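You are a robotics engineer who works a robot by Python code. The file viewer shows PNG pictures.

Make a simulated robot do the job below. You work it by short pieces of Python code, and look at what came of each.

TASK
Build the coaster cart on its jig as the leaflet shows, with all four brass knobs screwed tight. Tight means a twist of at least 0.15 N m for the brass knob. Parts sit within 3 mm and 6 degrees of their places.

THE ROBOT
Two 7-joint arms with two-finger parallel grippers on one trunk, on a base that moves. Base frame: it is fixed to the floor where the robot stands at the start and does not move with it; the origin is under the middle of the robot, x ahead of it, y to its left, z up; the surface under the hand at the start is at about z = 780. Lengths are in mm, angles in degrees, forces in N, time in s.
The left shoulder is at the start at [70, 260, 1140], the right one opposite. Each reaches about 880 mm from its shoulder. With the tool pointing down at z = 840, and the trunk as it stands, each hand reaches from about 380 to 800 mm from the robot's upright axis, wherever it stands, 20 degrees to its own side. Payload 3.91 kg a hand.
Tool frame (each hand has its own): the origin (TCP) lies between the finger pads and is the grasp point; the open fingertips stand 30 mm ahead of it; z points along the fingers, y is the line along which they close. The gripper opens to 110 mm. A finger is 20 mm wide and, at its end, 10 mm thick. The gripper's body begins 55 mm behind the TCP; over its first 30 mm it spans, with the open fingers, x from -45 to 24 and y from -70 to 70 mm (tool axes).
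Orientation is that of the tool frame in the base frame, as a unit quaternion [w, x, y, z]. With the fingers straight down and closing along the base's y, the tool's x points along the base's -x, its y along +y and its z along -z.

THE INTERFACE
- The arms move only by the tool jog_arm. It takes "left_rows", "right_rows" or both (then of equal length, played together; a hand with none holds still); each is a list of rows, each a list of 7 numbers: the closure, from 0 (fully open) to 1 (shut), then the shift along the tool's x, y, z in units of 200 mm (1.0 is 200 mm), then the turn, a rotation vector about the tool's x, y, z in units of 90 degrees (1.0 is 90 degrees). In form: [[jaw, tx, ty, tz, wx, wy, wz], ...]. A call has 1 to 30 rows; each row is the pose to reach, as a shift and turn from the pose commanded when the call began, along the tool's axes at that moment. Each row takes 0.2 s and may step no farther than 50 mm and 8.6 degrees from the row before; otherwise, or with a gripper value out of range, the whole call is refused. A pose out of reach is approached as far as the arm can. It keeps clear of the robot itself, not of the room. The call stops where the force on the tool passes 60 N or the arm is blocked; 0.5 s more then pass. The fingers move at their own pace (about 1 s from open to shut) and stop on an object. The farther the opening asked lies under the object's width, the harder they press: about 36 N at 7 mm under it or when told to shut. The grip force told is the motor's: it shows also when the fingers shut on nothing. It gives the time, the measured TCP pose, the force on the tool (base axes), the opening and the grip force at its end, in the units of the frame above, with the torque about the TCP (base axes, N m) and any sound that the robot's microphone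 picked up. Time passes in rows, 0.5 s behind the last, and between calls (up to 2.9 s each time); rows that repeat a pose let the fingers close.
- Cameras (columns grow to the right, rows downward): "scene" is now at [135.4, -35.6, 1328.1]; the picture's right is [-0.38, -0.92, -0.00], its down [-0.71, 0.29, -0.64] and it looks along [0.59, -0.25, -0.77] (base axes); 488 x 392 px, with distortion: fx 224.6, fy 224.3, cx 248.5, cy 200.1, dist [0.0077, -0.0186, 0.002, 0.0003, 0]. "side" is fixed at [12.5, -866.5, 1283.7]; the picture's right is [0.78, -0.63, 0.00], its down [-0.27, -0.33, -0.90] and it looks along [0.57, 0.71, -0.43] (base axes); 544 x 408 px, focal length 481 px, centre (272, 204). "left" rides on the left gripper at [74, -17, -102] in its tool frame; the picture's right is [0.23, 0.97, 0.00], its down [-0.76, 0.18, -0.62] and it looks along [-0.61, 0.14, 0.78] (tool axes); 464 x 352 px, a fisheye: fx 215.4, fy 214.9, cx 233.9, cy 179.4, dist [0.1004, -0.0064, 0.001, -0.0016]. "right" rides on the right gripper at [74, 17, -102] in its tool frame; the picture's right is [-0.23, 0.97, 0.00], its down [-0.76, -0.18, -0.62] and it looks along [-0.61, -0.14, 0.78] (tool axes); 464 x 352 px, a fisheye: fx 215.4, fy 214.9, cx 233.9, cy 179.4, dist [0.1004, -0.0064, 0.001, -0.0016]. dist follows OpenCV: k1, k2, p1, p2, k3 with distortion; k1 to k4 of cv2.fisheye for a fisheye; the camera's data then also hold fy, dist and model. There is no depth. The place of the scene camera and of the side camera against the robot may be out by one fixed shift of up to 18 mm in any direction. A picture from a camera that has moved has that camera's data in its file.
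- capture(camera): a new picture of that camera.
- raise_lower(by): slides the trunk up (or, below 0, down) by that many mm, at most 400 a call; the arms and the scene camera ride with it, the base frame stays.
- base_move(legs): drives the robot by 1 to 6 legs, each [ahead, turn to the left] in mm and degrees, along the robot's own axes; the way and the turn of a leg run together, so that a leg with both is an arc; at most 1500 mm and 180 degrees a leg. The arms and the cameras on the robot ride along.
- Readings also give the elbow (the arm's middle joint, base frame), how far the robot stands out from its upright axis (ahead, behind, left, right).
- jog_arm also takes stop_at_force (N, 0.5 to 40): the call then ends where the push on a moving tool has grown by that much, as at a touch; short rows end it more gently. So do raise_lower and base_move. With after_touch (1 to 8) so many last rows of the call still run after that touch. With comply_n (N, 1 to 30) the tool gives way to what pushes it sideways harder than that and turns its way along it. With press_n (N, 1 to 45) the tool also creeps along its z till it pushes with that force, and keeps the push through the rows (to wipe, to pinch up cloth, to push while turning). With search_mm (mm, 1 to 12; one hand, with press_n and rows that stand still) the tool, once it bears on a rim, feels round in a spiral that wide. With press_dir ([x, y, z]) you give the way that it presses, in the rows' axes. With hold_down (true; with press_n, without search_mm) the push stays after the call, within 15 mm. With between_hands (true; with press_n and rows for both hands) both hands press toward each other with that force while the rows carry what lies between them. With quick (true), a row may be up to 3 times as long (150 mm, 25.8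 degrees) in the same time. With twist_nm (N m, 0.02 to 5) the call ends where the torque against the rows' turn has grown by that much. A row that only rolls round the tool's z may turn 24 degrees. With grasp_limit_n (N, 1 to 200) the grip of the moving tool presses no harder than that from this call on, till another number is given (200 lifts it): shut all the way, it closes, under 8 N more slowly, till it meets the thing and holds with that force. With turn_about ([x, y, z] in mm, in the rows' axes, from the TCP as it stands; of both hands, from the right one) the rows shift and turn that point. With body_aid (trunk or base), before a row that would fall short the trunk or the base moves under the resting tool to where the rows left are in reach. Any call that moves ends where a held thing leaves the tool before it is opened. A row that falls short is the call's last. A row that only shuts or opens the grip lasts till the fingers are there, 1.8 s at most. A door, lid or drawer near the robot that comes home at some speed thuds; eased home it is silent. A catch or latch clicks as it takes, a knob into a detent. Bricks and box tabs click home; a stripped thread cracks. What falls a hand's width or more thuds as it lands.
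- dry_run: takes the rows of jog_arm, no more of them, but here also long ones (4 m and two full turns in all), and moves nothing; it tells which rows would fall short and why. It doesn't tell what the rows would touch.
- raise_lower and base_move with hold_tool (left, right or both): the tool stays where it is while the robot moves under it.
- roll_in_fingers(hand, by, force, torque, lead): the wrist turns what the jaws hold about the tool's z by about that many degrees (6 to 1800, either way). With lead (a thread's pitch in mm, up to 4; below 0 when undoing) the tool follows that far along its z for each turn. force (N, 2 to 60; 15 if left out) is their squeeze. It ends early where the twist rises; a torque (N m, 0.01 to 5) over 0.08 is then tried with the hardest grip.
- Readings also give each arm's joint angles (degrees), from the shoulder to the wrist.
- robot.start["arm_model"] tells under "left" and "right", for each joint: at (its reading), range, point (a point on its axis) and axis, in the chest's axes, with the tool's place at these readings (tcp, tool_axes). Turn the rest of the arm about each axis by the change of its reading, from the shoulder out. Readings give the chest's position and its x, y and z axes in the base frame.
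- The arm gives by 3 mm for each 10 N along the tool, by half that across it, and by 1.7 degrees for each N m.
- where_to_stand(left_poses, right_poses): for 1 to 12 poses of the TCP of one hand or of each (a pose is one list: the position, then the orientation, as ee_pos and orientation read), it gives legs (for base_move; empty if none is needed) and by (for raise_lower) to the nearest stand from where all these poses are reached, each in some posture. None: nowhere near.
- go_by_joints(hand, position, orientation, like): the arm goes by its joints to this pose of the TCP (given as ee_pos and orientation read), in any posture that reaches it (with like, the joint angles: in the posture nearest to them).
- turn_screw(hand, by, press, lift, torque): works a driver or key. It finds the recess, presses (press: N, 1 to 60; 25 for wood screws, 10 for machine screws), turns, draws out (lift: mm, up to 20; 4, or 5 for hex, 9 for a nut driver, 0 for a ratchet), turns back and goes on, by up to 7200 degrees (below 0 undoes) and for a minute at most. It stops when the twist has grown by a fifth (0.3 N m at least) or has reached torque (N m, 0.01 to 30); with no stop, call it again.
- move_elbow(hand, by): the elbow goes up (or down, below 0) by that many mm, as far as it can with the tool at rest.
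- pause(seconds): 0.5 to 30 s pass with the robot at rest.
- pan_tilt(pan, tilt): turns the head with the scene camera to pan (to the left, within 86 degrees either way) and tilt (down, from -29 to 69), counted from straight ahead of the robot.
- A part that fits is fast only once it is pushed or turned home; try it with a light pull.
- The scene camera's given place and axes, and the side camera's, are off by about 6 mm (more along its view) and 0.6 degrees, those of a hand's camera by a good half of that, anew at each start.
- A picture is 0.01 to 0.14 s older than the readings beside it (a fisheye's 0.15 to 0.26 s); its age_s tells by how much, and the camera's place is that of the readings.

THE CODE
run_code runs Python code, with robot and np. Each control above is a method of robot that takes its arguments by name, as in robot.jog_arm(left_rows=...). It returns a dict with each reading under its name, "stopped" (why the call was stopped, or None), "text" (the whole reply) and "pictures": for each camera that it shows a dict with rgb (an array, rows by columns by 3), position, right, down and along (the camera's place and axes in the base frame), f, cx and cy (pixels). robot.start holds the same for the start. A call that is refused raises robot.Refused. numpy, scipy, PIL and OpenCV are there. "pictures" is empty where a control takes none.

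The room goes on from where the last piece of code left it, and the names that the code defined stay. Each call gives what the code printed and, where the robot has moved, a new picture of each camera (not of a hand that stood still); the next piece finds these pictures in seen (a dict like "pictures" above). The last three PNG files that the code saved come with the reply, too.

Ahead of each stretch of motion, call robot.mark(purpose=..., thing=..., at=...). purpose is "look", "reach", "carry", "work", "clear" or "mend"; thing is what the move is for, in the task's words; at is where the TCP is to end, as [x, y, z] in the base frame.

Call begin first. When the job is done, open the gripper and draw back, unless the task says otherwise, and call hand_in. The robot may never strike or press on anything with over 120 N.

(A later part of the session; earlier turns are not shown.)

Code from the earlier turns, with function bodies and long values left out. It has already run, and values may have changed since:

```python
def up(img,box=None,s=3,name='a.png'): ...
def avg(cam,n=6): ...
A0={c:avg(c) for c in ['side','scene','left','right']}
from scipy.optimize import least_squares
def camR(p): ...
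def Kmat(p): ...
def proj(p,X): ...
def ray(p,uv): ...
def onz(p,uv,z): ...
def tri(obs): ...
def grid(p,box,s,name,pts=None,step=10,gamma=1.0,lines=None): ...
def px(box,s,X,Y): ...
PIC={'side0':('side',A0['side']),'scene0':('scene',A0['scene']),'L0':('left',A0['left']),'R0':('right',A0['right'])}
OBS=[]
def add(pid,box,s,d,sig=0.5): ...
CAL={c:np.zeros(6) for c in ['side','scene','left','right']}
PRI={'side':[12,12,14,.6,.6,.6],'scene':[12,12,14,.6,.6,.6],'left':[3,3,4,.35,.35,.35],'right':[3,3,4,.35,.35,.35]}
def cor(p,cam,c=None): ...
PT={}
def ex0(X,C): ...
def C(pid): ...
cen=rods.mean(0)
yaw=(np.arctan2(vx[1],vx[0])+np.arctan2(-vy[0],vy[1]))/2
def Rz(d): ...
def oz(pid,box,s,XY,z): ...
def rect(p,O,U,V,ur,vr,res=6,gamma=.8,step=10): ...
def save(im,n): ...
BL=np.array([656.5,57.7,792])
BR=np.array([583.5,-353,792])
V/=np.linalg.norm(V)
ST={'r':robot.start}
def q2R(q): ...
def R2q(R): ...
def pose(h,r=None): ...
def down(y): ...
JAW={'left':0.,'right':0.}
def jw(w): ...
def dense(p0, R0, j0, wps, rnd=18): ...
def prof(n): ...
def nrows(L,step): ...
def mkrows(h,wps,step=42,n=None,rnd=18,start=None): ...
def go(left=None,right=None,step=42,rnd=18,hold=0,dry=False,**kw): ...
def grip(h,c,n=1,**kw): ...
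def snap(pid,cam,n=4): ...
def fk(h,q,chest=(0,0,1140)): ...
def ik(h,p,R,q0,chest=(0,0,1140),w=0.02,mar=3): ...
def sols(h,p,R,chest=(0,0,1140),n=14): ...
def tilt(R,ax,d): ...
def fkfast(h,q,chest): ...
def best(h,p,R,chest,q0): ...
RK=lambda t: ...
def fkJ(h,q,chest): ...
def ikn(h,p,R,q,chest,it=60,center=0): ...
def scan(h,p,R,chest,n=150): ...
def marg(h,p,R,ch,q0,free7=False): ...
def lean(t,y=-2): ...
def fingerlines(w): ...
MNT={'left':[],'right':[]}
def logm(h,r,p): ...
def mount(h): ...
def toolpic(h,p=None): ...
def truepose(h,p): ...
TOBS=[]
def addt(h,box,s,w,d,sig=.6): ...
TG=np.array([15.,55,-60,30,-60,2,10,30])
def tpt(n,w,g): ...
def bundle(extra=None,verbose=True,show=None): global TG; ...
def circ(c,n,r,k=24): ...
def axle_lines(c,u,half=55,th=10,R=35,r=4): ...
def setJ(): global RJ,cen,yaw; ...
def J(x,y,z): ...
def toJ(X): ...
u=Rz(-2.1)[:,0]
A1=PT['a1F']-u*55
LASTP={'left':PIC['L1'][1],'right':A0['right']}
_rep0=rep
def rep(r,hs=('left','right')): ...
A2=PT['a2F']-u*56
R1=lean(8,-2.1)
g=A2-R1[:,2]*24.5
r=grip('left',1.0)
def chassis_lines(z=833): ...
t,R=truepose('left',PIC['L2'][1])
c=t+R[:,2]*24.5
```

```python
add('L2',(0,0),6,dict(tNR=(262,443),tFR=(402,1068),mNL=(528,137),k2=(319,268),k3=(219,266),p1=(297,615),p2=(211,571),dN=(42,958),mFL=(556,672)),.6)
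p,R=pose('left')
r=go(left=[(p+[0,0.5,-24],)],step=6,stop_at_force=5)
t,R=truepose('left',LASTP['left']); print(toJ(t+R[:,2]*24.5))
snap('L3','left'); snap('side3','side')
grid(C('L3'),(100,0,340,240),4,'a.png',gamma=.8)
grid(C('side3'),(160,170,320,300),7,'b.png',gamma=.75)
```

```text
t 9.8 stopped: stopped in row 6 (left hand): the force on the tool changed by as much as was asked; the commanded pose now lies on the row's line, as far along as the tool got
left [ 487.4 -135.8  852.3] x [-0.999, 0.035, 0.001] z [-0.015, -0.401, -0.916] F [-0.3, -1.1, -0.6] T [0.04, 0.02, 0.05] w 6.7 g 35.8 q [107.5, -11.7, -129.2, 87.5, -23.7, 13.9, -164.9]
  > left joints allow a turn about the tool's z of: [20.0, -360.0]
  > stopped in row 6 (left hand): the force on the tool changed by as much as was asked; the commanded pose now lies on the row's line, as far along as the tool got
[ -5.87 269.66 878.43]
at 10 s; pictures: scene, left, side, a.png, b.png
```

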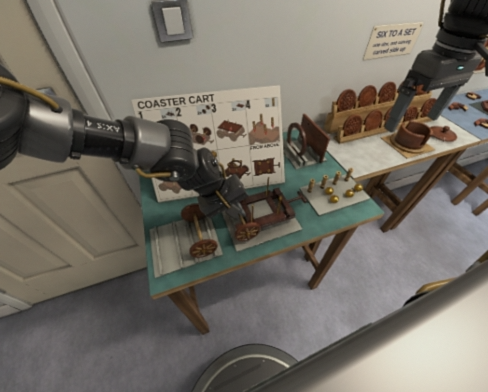

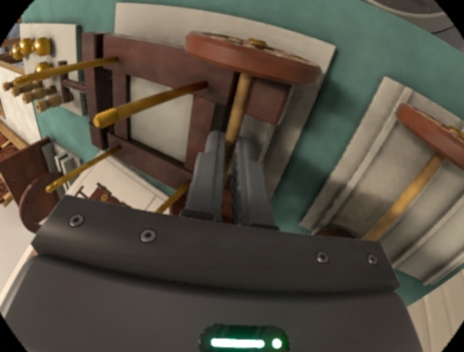

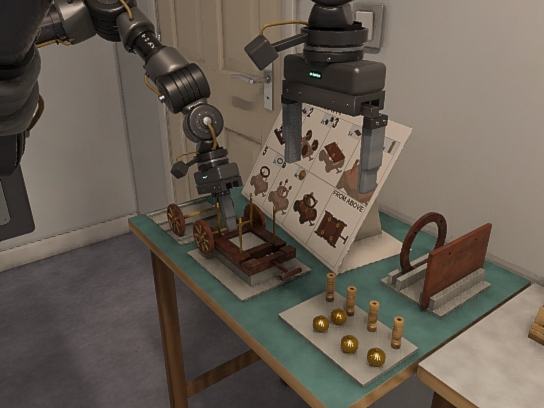

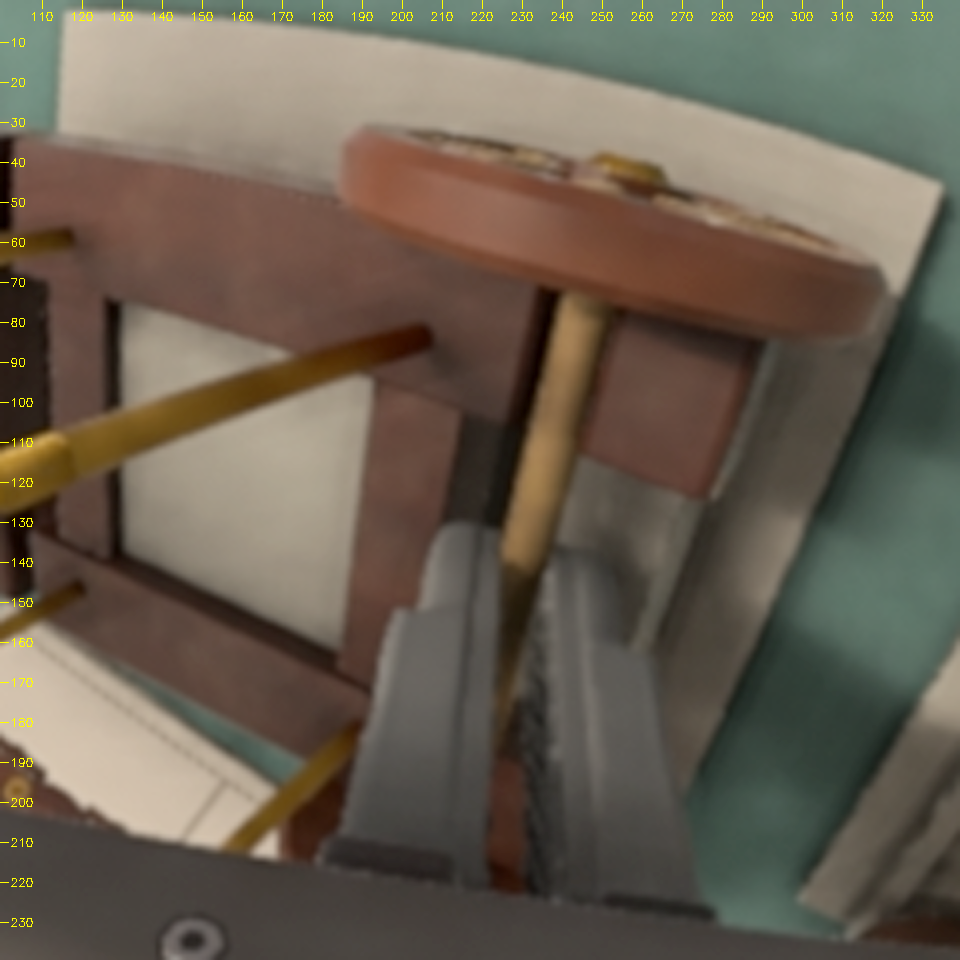

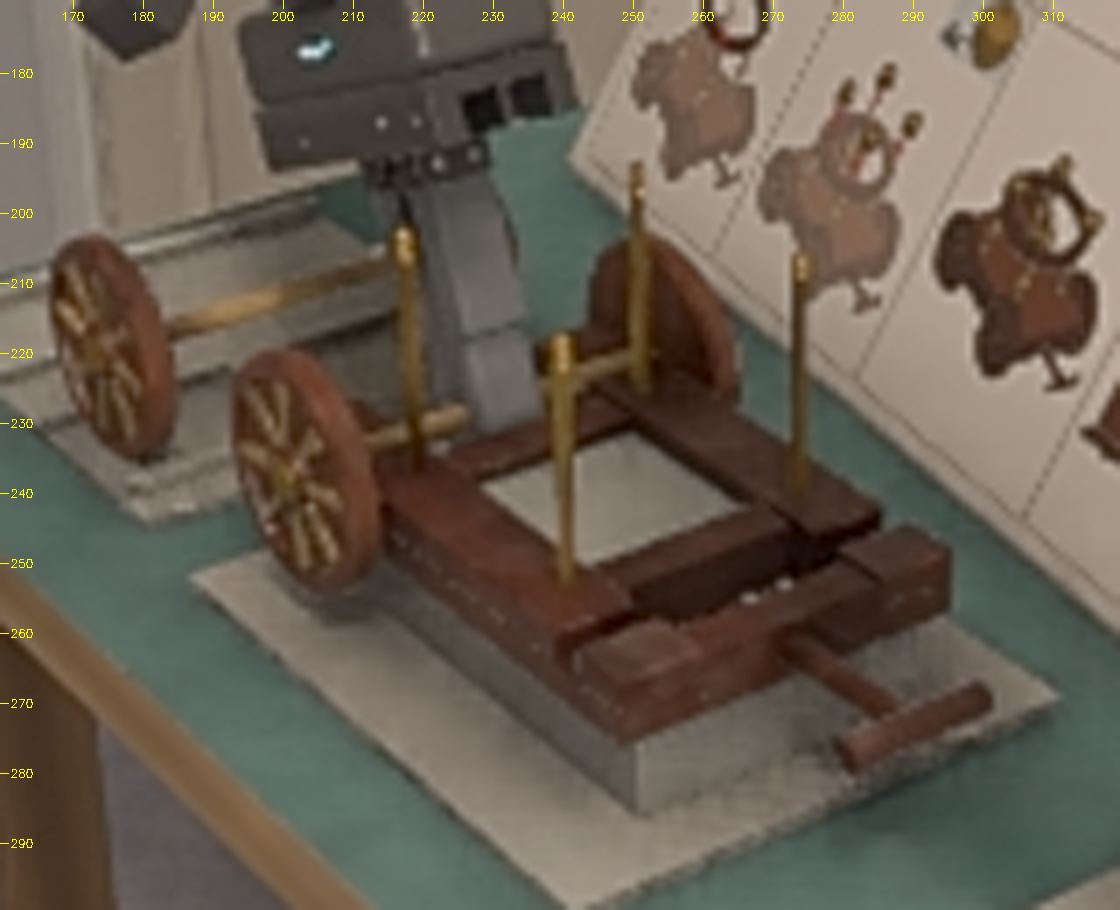

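```python
_snap0=snap
def snap(pid,cam,n=4):
    c=_snap0(pid,cam,n)
    if cam in ('left','right'): logm(cam,ST['r'],PIC[pid][1])
    return c
logm('left',ST['r'],PIC['L3'][1]); print([m[0] for m in MNT['left']])
add('L3',(100,0),4,dict(bNL=(415,338),bNR=(65,238),bFR=(78,589),jNL=(944,187),jNR=(65,10)),.6)
bundle(ex0,show=['tNL','tNR','tFL','tFR','bNL','bNR','bFL','bFR']); setJ()
t,R=truepose('left',PIC['L3'][1]); c=t+R[:,2]*24.5; print(t,toJ(c))
grid(C('L3'),(80,0,340,240),5,'a.png',gamma=.7,lines=chassis_lines(PT['bNL'][2])+axle_lines(c,-R[:,0],56,9,34))
grid(C('side3'),(180,190,300,290),10,'b.png',gamma=.65,lines=axle_lines(c,-R[:,0],56,9,34))
save(rect(C('side0'),J(-53,0,0),-RJ[:,1],[0,0,1],(-100,100),(780,850),6,gamma=.6),'c.png')
```

```text
[array([  73.06,  -18.14, -102.28]), array([  72.39,  -17.99, -102.19]), array([  74.59,  -18.  , -102.2 ])]
rms 0.4781991961640726
[('side0', 'bFR', [0.0, -1.3]), ('L0', 'h1', [1.2, -0.1]), ('L0', 'h2', [1.6, -0.3]), ('L2', 'jNL', [-1.1, -0.3]), ('left', 'G+', [-0.6, 1.6]), ('right', 'G+', [0.4, -1.4])]
{'side': array([ 0.88, -6.89, -2.66, -0.14,  0.23,  0.25]), 'scene': array([-8.51,  0.43, -8.84, -0.  ,  0.05,  0.12]), 'left': array([ 3.66, -1.91,  6.61, -0.31,  0.33,  0.17]), 'right': array([ 2.99, -1.17,  2.17,  0.11, -0.07,  0.16])} [ 22.92  46.21 -63.4   25.37 -63.4    0.94   9.41  29.86]
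tNL [ 447.9 -167.6  905. ] 5
tNR [ 444.9 -243.   904.6] 4
tFL [ 523.3 -170.2  905.1] 4
tFR [ 520.9 -245.7  904.8] 5
bNL [ 447.6 -167.7  833. ] 6
bNR [ 444.7 -243.3  832.9] 6
bFL [ 523.4 -170.3  833.1] 5
bFR [ 520.6 -246.   833. ] 5
[ 484.25 -206.64  904.87] -2.027966448701288 75.733724859409 75.48472125594381
[ 486.28 -135.97  852.41] [ -0.47  60.85 829.98]
at 10 s; pictures: a.png, b.png, c.png
```

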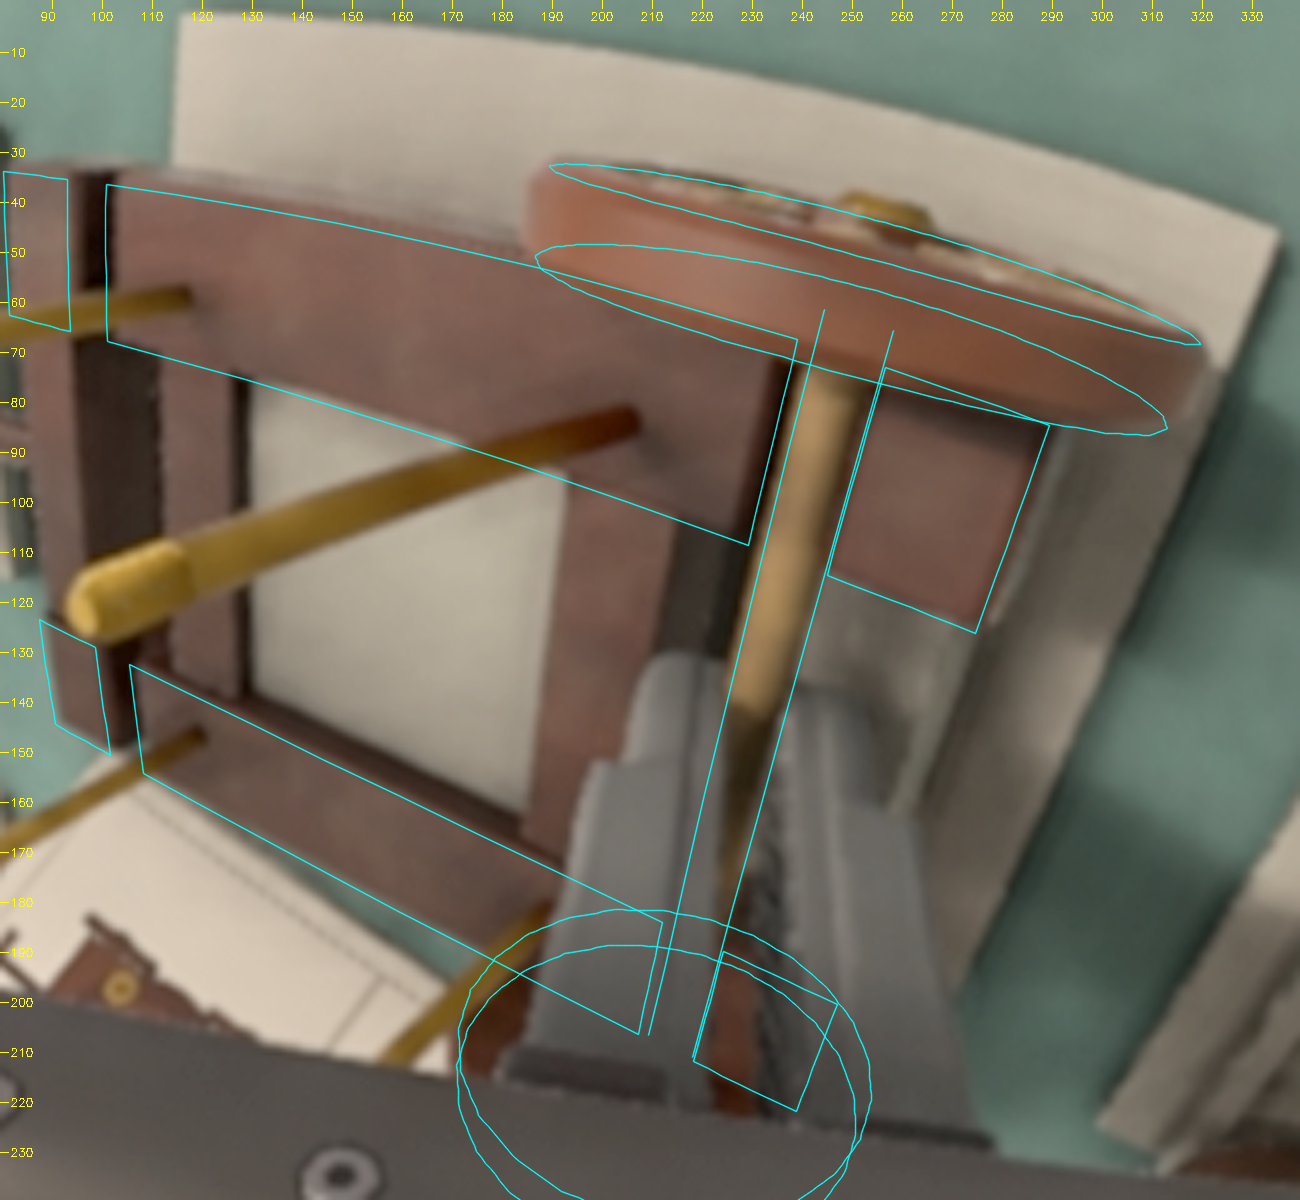

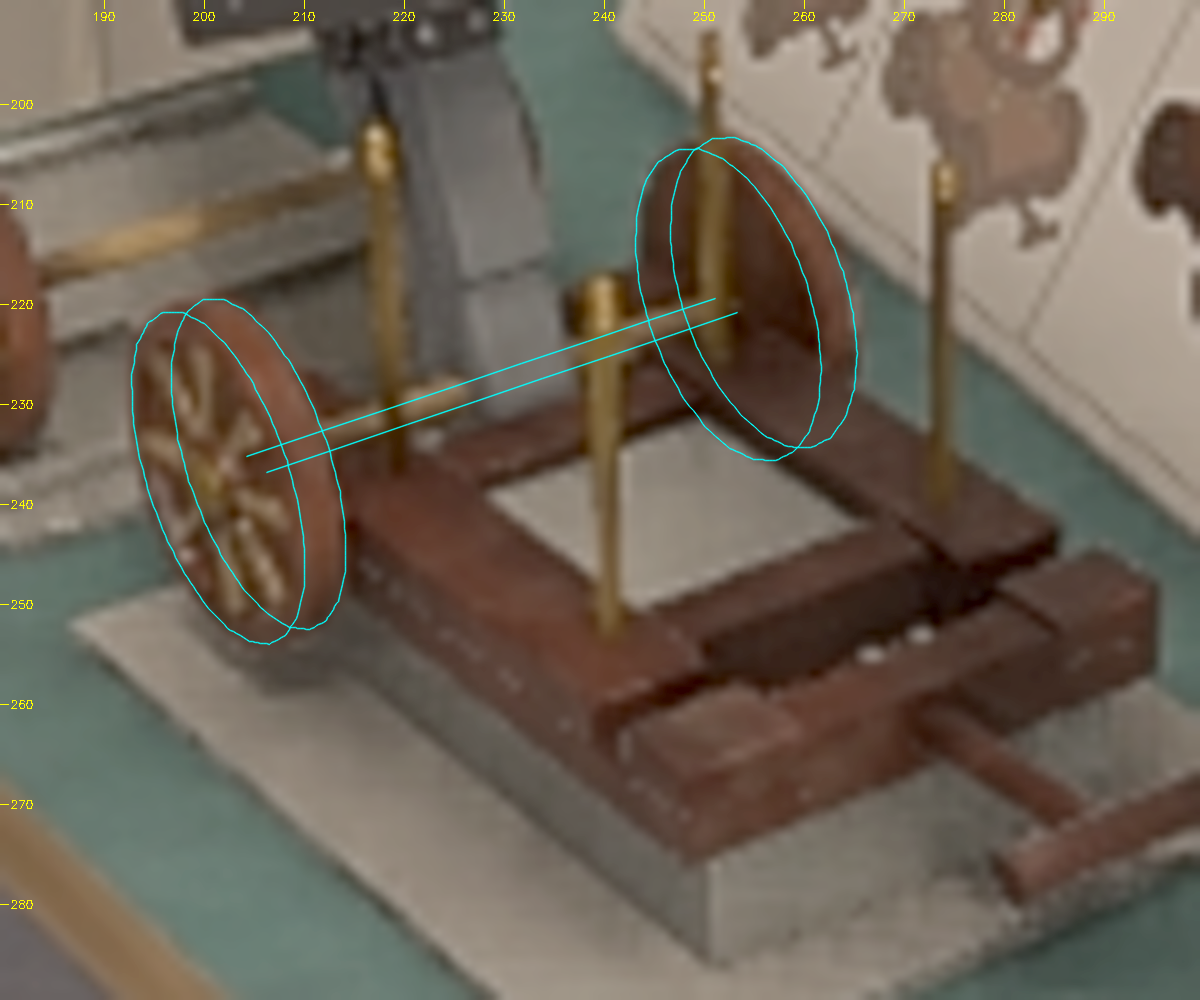

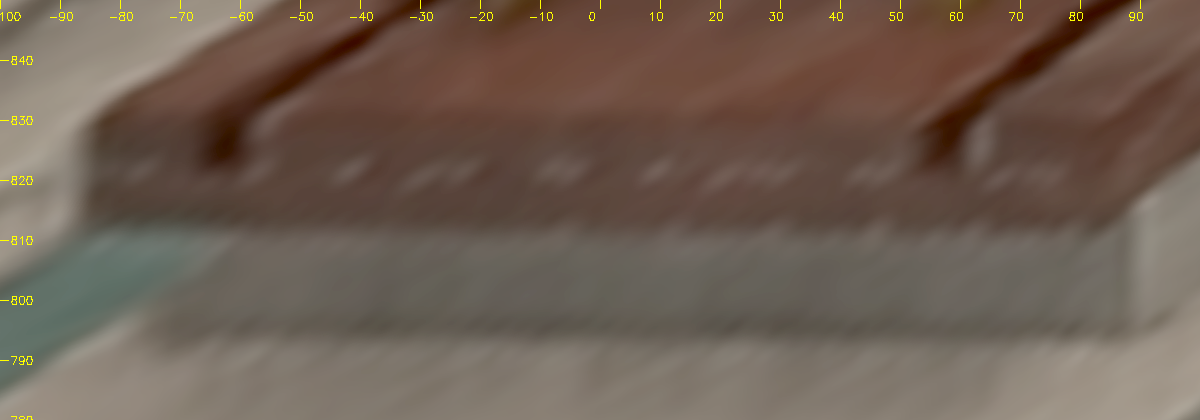

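```python
p,R=pose('left')
park=np.array([450,210,950.])
robot.mark(purpose='clear',thing='axle with wheels',at=list(park))
grip('left',jw(16))
go(left=[(p-R[:,2]*75,),(park,R,jw(60))],rnd=15)
snap('side4','side')
grid(C('side4'),(160,180,320,300),8,'b.png',gamma=.65,lines=axle_lines(J(0,61,828),RJ[:,0],56,9,34)[:4])
u=Rz(-2.1)[:,0]
print(PT['a1F'],PT['h1'])
W1=PT['a1F']-u*(112+4.5)
for nm,p in dict(pre=W1+[0,0,150],pick=W1+[0,0,46]).items():
    q,e,m,el=marg('right',p,down(88),[0,0,1140],[106,1,-119,100,-60,11,100]); print(nm,p,q.round(0),e,m,el)
for nm,p in dict(up=W1+[0,0,186],over=J(-60.5,-61,965),place=J(-60.5,-61,874)).items():
    q,e,m,el=marg('right',p,down(88),[0,0,1280],[106,1,-119,100,-60,11,100]); print(nm,p,q.round(0),e,m,el)
for nm,p in dict(up=W1+[121,0,186],over=J(60.5,-61,965),place=J(60.5,-61,874)).items():
    q,e,m,el=marg('right',p,down(88),[0,0,1280],[106,1,-119,100,-60,11,100]); print(nm,p,q.round(0),e,m,el)
```

```text
t 10.9 stopped: None
left [ 486.3 -135.1  854.3] x [-0.999, 0.036, -0.002] z [-0.013, -0.401, -0.916] F [0.2, 0.2, -0.4] T [0.01, 0.02, -0.01] w 15.7 g 0.0 q [107.5, -11.7, -129.1, 87.5, -23.7, 13.9, -164.8]
  > left joints allow a turn about the tool's z of: [20.0, -360.0]
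t 13.2 stopped: None
left [463.2  88.8 938.1] x [-1.0, 0.02, -0.002] z [-0.006, -0.399, -0.917] F [-0.3, 0.2, 0.1] T [0.04, 0.03, -0.01] w 47.5 g 0.0 q [129.2, 14.1, -146.3, 119.1, -11.2, 13.2, -172.3]
  > left hand out of reach, approached as far as the arm can: row 9 (row 9: joint 3, 7 at its end (1 is at the shoulder); short by 31.0 mm and 0.0 degrees)
  > left joints allow a turn about the tool's z of: [0.0, -350.0]
[545.17 -29.36 820.78] [423.37 -24.91 819.35]
pre [428.74 -25.09 970.78] [ 123.    2. -114.  112.  -57.   23.  112.] 7.460698725481052e-14 24.94979141398965 [ 394.02 -244.43 1337.37]
pick [428.74 -25.09 866.78] [ 109.    0. -117.  110.  -59.    9.  110.] 2.153132083222681e-13 23.069822627455626 [ 433.17 -232.71 1247.35]
up [ 428.74  -25.09 1006.78] [ 109.    0. -117.  110.  -59.    9.  110.] 2.153132083222681e-13 23.069822627455626 [ 433.17 -232.71 1387.35]
over [ 421.63 -265.46  965.  ] [ 103.   38. -123.  125.  -64.   -5.   85.] 3.5040636720219573e-13 19.07495420983362 [ 380.87 -470.34 1336.81]
place [ 421.63 -265.46  874.  ] [  88.   37. -120.  116.  -62.  -15.   77.] 1.2710574864626038e-13 21.989039229928203 [ 386.28 -468.04 1252.21]
up [ 549.74  -25.09 1006.78] [ 105.   -2. -120.   81.  -61.   20.   86.] 3.3555752139927716e-13 20.806144872249476 [ 437.87 -218.73 1364.39]
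over [ 542.56 -269.74  965.  ] [ 102.   31. -122.   96.  -63.    7.   66.] 1.6077746776921858e-13 20.78405569109877 [ 404.04 -432.75 1331.85]
place [ 542.56 -269.74  874.  ] [  88.   30. -118.   88.  -61.   -1.   60.] 1.2710574864626038e-13 23.101573080310686 [ 410.34 -426.2  1254.68]
at 13 s; pictures: scene, left, side, b.png
```

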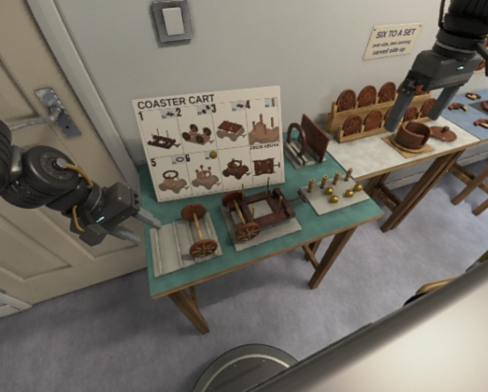

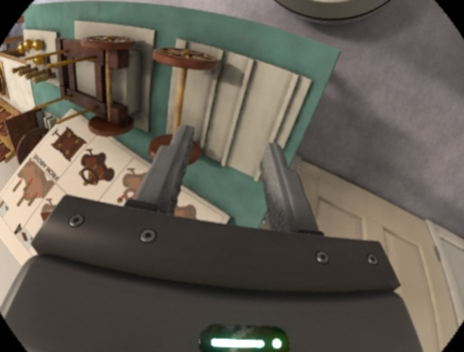

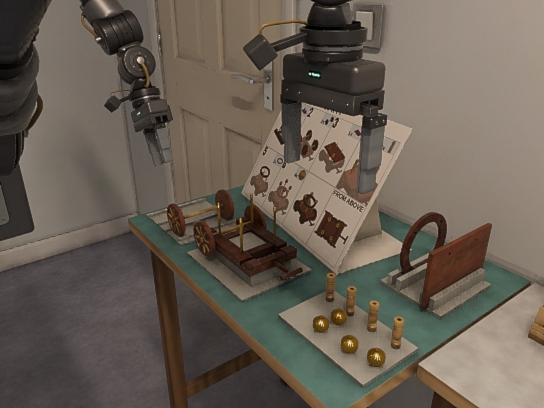

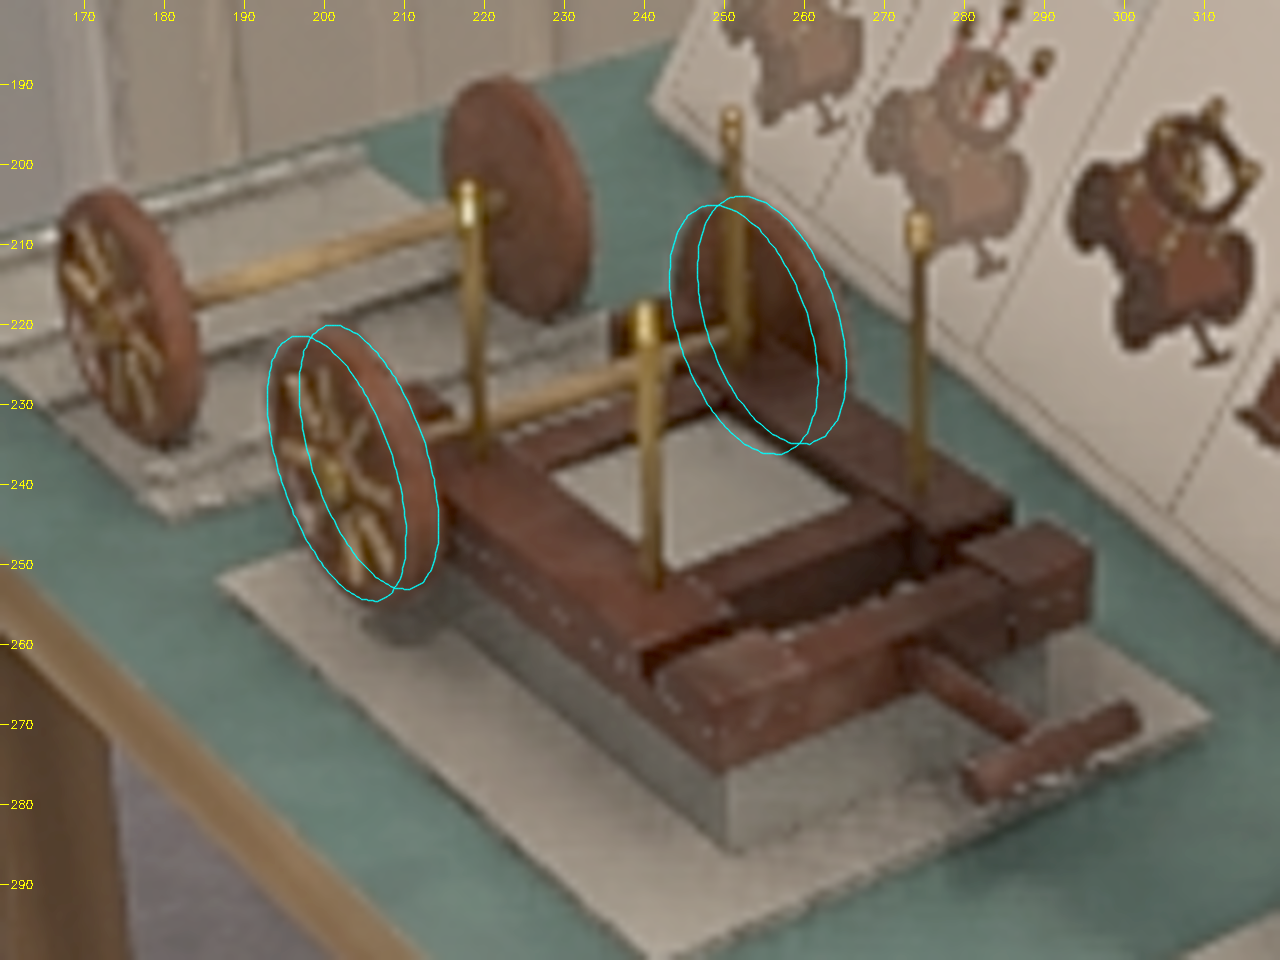

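```python
JAW['left']=jw(47.5)
snap('L4','left')
robot.mark(purpose='clear',thing='axle with wheels',at=[460,170,960])
go(left=[([460,170,960],Rz(18)@lean(18,0),0.0)])
pre=W1+[0,0,190]
q,e,m,el=marg('right',pre,down(88),[0,0,1140],[106,1,-119,100,-60,11,100]); print(q,e,m)
robot.mark(purpose='reach',thing='axle with wheels',at=list(W1+[0,0,46]))
try:
    r=robot.go_by_joints(hand='right',position=[float(x) for x in pre],orientation=[float(x) for x in R2q(down(87.9))],like=[float(x) for x in q]); rep(r,['right']); print(r['pictures'].keys())
except robot.Refused as ex: print('refused',ex)
```

```text
t 14.8 stopped: None
left [461.3 171.1 960.9] x [-0.952, -0.306, 0.003] z [0.092, -0.295, -0.951] F [0.2, -0.2, 0.5] T [-0.02, 0.0, 0.03] w 110.1 g 0.0 q [130.3, 29.2, -137.0, 125.4, -33.3, 10.1, -161.3]
  > left joints allow a turn about the tool's z of: [10.0, -330.0]
[ 128.39    2.73 -112.8   111.34  -56.62   28.5   111.31] 3.163511496422266e-13 25.734375203219624
t 20.1 stopped: None
right [ 428.8  -25.7 1010.6] x [-0.034, -0.999, -0.001] z [-0.001, 0.001, -1.0] F [-0.5, 0.3, 0.4] T [-0.01, -0.02, 0.01] w 110.3 g 0.1 q [126.5, 3.4, -110.3, 111.2, -59.8, 27.7, 110.7]
dict_keys([])
at 20 s; pictures: scene, right, left, side
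```

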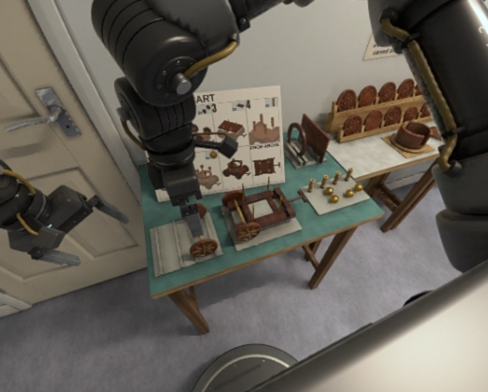

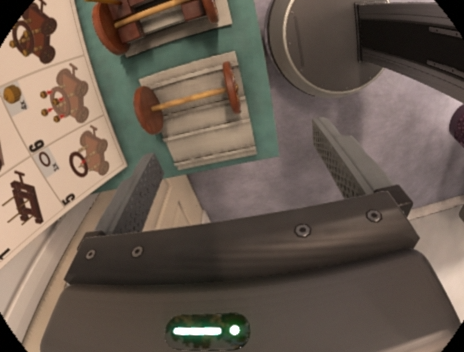

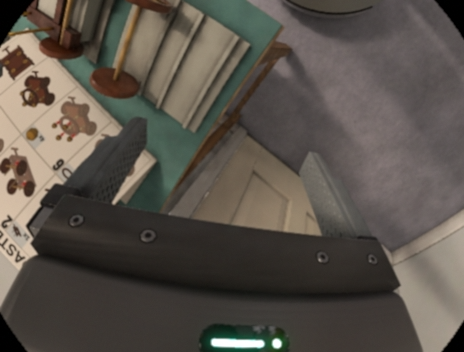

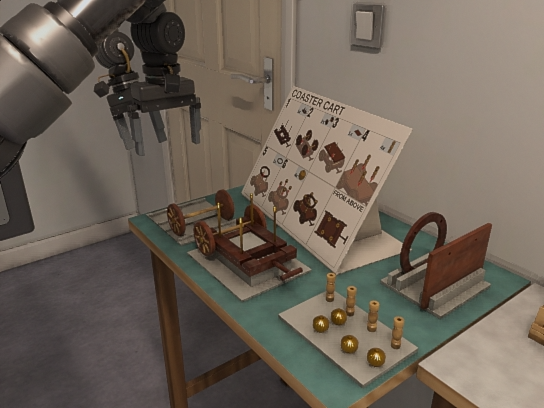

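```python
snap('R1','right'); snap('side5','side',8)
A1=PT['a1F']-u*56
grid(C('R1'),(85,0,285,180),7,'a.png',gamma=.8,lines=axle_lines(A1,u,56,9,34)[:4],pts=[PT[k] for k in ['a1F','apNR','apNL','jNL','h1']])
grid(C('R1'),(85,0,285,180),7,'b.png',gamma=.8)
save(rect(C('side5'),BL+[5,7,-7],U_:=(BR-BL)/np.linalg.norm(BR-BL),V,(0,420),(0,300),3.4,step=0),'c.png')
```

```text
at 20 s; pictures: a.png, b.png, c.png
```

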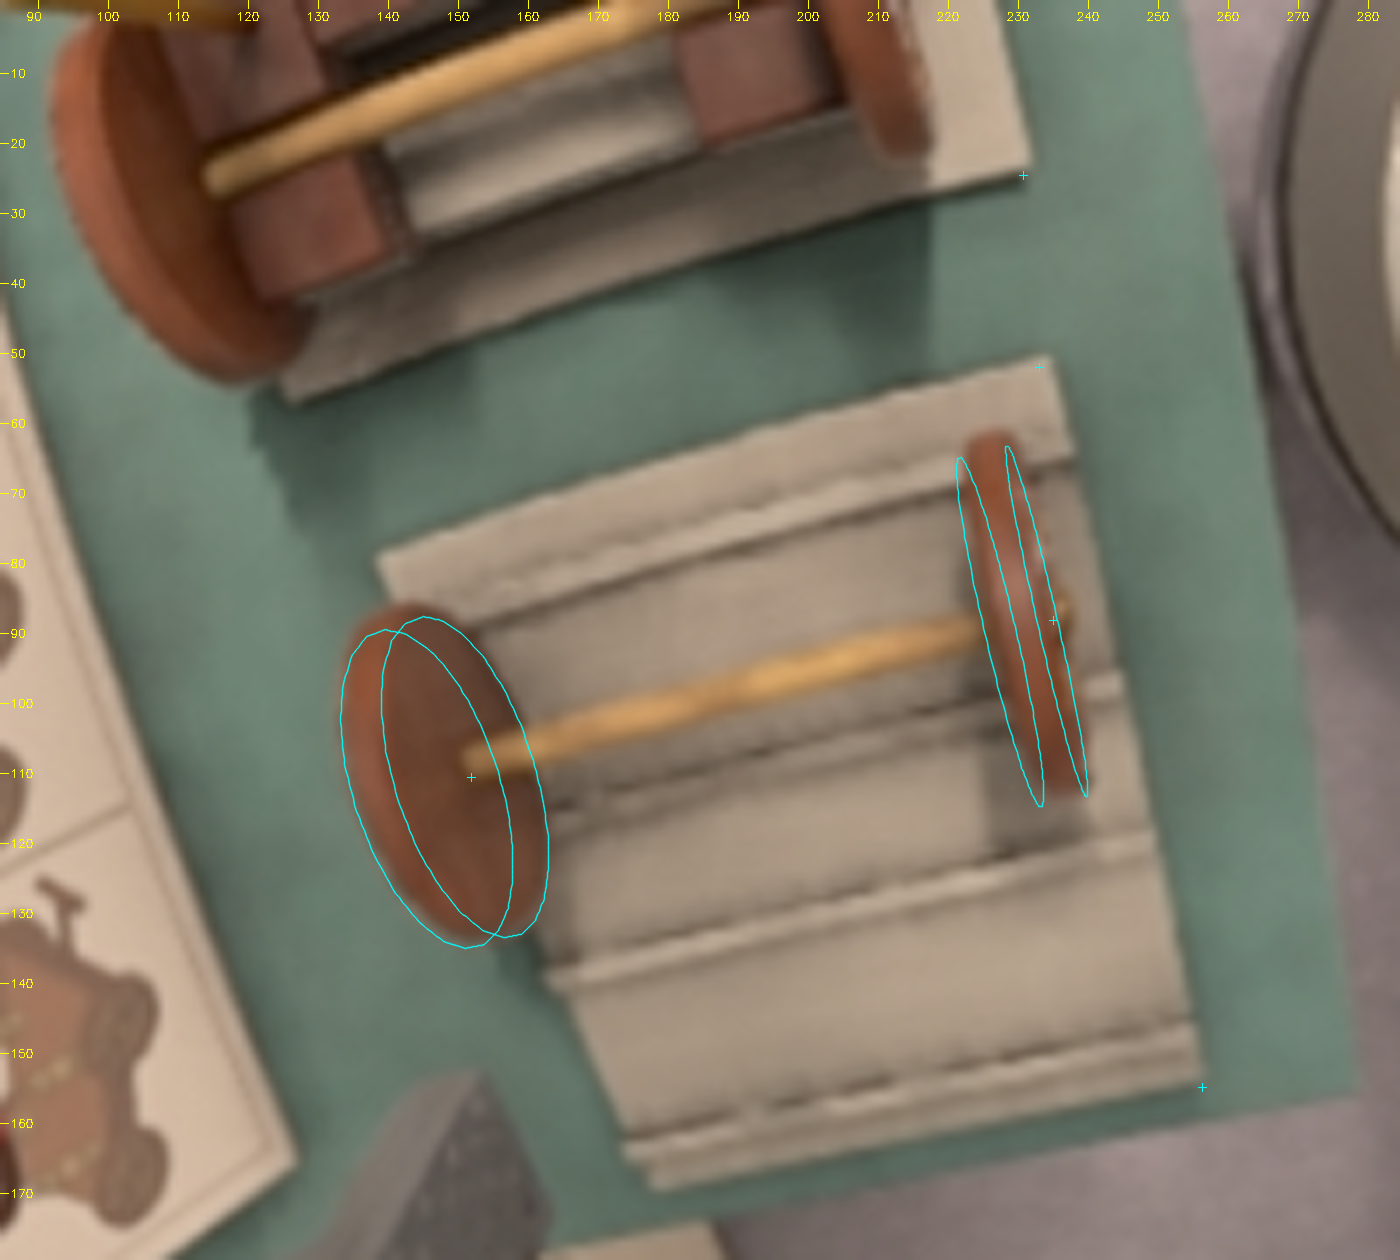

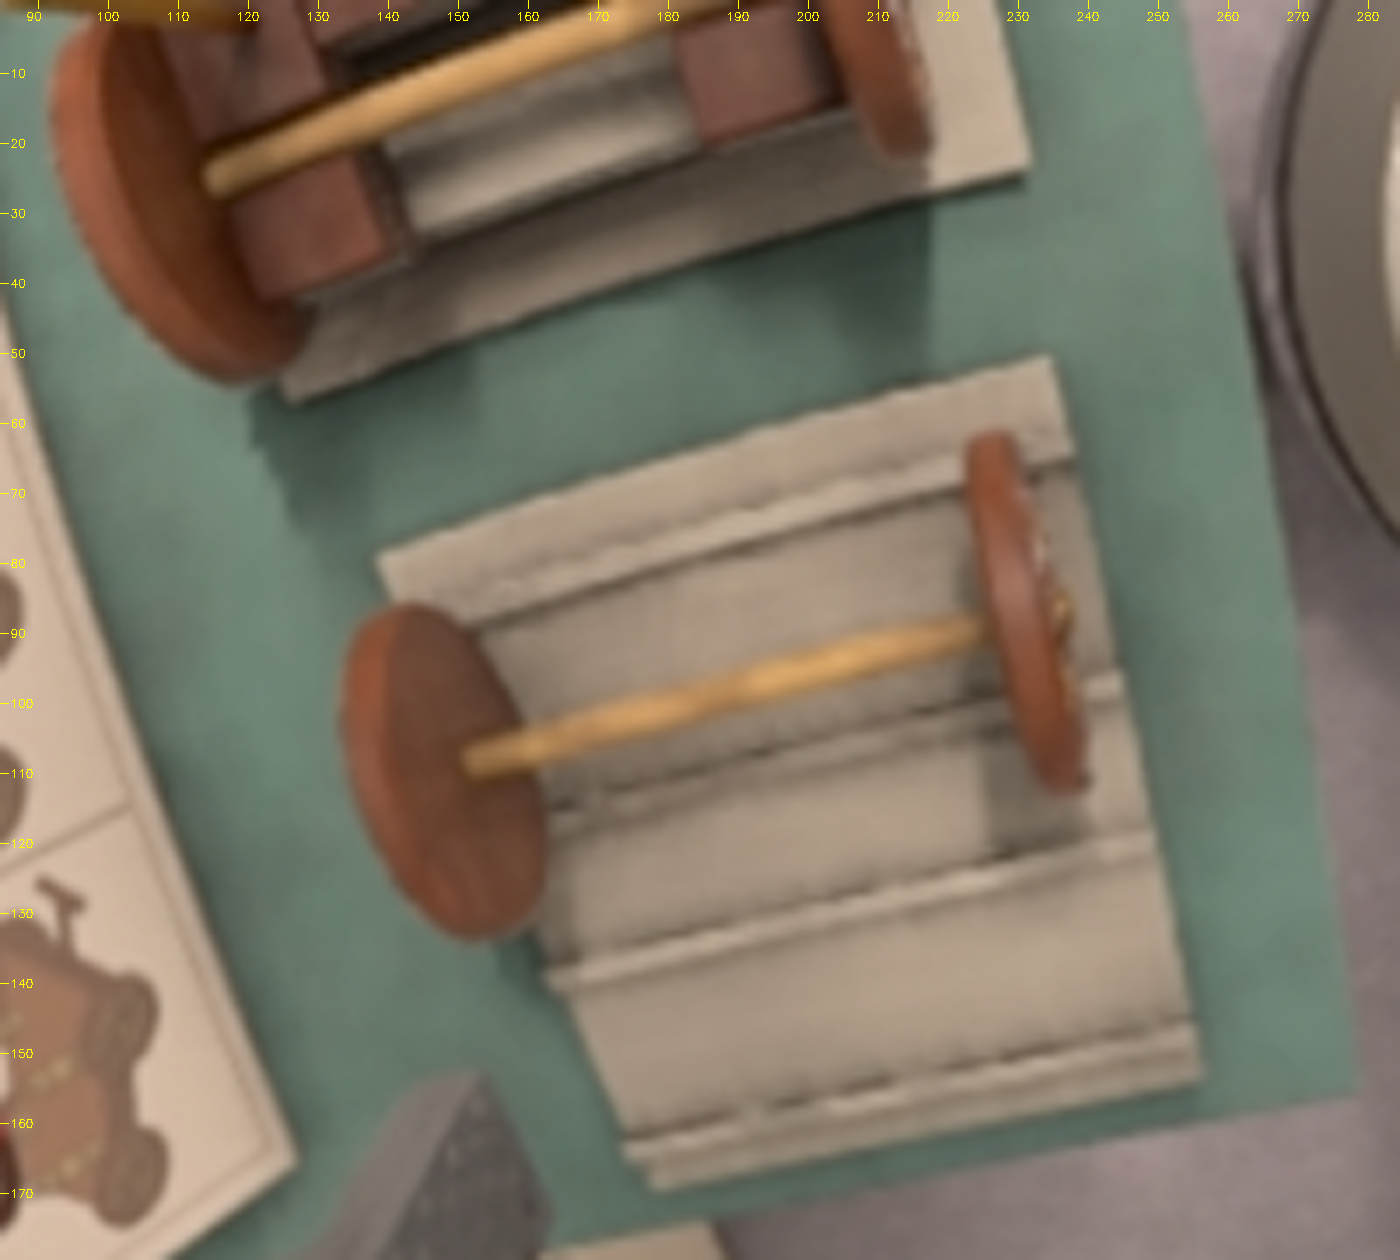

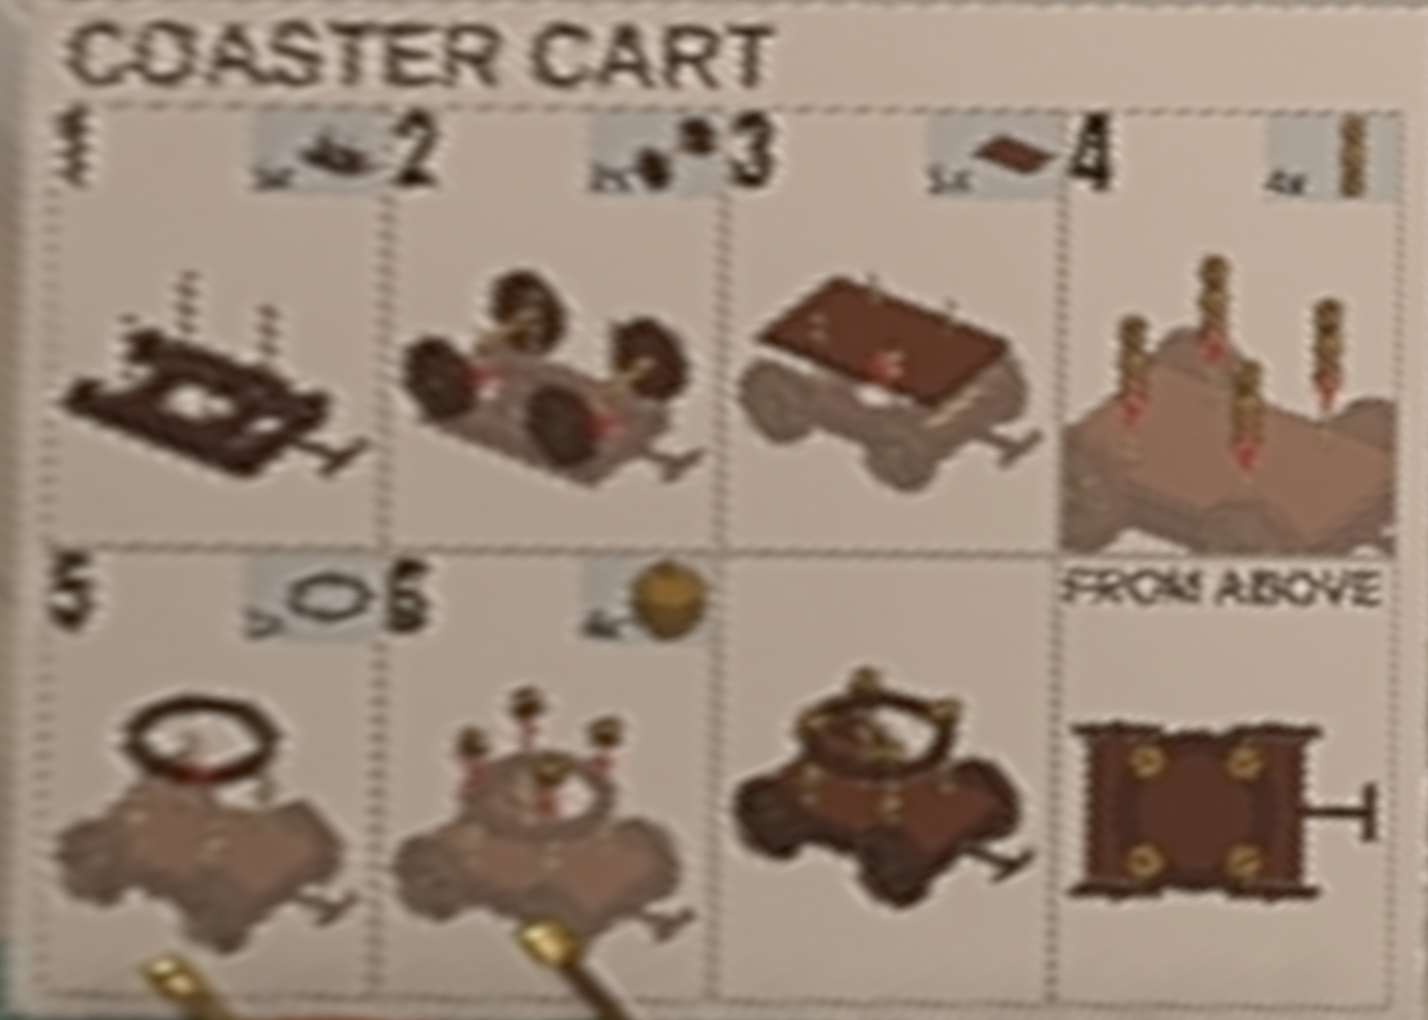

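```python
from scipy.sparse import lil_matrix
PN={}
def C(pid): return cor(PIC[pid][1],PIC[pid][0],CAL[PIC[pid][0]]+PN.get(pid,0))
PSIG=np.array([.6,.6,.6,.08,.08,.08])
def bundle(extra=None,verbose=True,show=None):
    global TG
    cnt={}
    for o in OBS: cnt.setdefault(o[1],[]).append(o)
    names=[n for n in cnt if len(cnt[n])>=2]
    X0=[PT[n] if n in PT else tri([(C(o[0]),o[2]) for o in cnt[n]])[0] for n in names]
    cams=list(CAL); idx={n:i for i,n in enumerate(names)}; byp={}
    for o in OBS:
        if o[1] in idx: byp.setdefault(o[0],[]).append(o)
    pn=[p for p in byp if PIC[p][0]!='side']; k0=32+6*len(pn)
    TP={h:toolpic(h) for h in ('left','right')}
    pre={pid:([idx[o[1]] for o in os_],np.array([o[2] for o in os_]),np.array([o[3] for o in os_])[:,None]) for pid,os_ in byp.items()}
    cache={}
    def f(x,det=False):
        Cc={c:x[6*i:6*i+6] for i,c in enumerate(cams)}; g=x[24:32]; N={p:x[32+6*i:38+6*i] for i,p in enumerate(pn)}; X=x[k0:].reshape(-1,3); r=[];D=[]
        for pid,os_ in byp.items():
            cam,p=PIC[pid]; ii,uv,sg=pre[pid]; c=Cc[cam]+N.get(pid,0); key=c.tobytes()+X[ii].tobytes()
            if (pid,key) not in cache: cache[(pid,key)]=proj(cor(p,cam,c),X[ii])-uv
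            e=cache[(pid,key)]; r.append((e/sg).ravel())
            if det: D+=[(pid,o[1],ee) for o,ee in zip(os_,e)]
        for h in TP:
            os_=[o for o in TOBS if o[0]==h]; key=(h,Cc[h].tobytes()+g.tobytes())
            if key not in cache: cache[key]=proj(cor(TP[h],h,Cc[h]),[tpt(o[1],o[2],g) for o in os_])-np.array([o[3] for o in os_])
            e=cache[key]; r.append((e/np.array([o[4] for o in os_])[:,None]).ravel())
            if det: D+=[(h,o[1],ee) for o,ee in zip(os_,e)]
        if det: return D
        r.append((g[5:]-[0,10,30])/[2,.7,.7])
        for c in cams: r.append(Cc[c]/np.array(PRI[c]))
        for p in pn: r.append(N[p]/PSIG)
        if extra: r.append(np.array(extra({n:X[i] for n,i in idx.items()},Cc),float))
        return np.concatenate(r)
    s=least_squares(f,np.r_[np.concatenate([CAL[c] for c in cams]),TG,np.concatenate([PN.get(p,np.zeros(6)) for p in pn]),np.ravel(X0)],loss='soft_l1',f_scale=2,x_scale='jac',max_nfev=12)
    for i,c in enumerate(cams): CAL[c]=s.x[6*i:6*i+6]
    TG=s.x[24:32]
    for i,p in enumerate(pn): PN[p]=s.x[32+6*i:38+6*i]
    for n,i in idx.items(): PT[n]=s.x[k0+3*i:k0+3+3*i]
    if verbose:
        D=f(s.x,True); print('rms',np.sqrt(np.mean([e@e for _,_,e in D])))
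        print([(a,b,e.round(1).tolist()) for a,b,e in D if np.linalg.norm(e)>1.1])
        print(CAL,TG); print({p:PN[p].round(2).tolist() for p in pn[-5:]})
        for n in names:
            if show is None or n in show: print(n,PT[n].round(1),len(cnt[n]))
add('R1',(85,0),7,dict(a1F=(472,762),apNR=(1050,355),apNL=(1207,1076),jNL=(1033,166),h1=(1068,612),jFL=(293,403)),.5)
add('L1',(0,0),8,dict(jFL=(822,1116)),.6)
RODS=['tNL','tNR','tFL','tFR']
bundle(ex0,show=RODS+['bNL','a1F','h1']); setJ()
u1=PT['a1F']-PT['h1']; print(u1,np.degrees(np.arctan2(u1[1],u1[0])))
A1=PT['a1F']-u*56.5
grid(C('R1'),(115,40,265,160),8,'a.png',gamma=.8,lines=axle_lines(A1,u,56.5,8.5,34)[:4])
```

```text
rms 0.4378328996504942
[('side0', 'bFR', [0.1, -1.2]), ('L0', 'h1', [1.3, -0.1]), ('L0', 'h2', [1.3, -0.3]), ('left', 'G+', [-0.4, 1.5]), ('right', 'G+', [0.4, -1.2])]
{'side': array([ 1.72, -7.06, -3.39, -0.16,  0.2 ,  0.18]), 'scene': array([-7.92,  0.76, -9.19,  0.04,  0.06,  0.07]), 'left': array([ 3.66, -2.16,  6.56, -0.35,  0.24,  0.13]), 'right': array([ 1.18, -0.35,  2.51,  0.16,  0.1 ,  0.12])} [ 23.08  46.12 -63.5   25.31 -63.5    0.97   9.42  29.97]
{'L1': [-0.35, -0.27, 0.1, 0.01, -0.01, 0.01], 'scene1': [-0.03, 0.02, 0.01, -0.01, -0.0, -0.0], 'L2': [-0.43, -0.3, -0.01, 0.0, -0.03, 0.01], 'L3': [0.23, 0.16, -0.24, -0.01, 0.01, -0.01], 'R1': [-0.43, 0.43, 0.26, -0.05, -0.02, -0.03]}
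tNL [ 447.6 -168.3  905.1] 5
tNR [ 444.7 -243.9  904.7] 4
tFL [ 523.2 -170.8  905.2] 4
tFR [ 520.8 -246.5  905. ] 5
bNL [ 447.5 -168.3  833. ] 6
a1F [545.2 -30.4 820.8] 6
h1 [422.8 -25.1 820. ] 5
[ 484.08 -207.37  905.  ] -1.9885808339763302 75.87007587694133 75.67625770625119
[122.37  -5.22   0.83] -2.442991073060295
at 20 s; pictures: a.png
```

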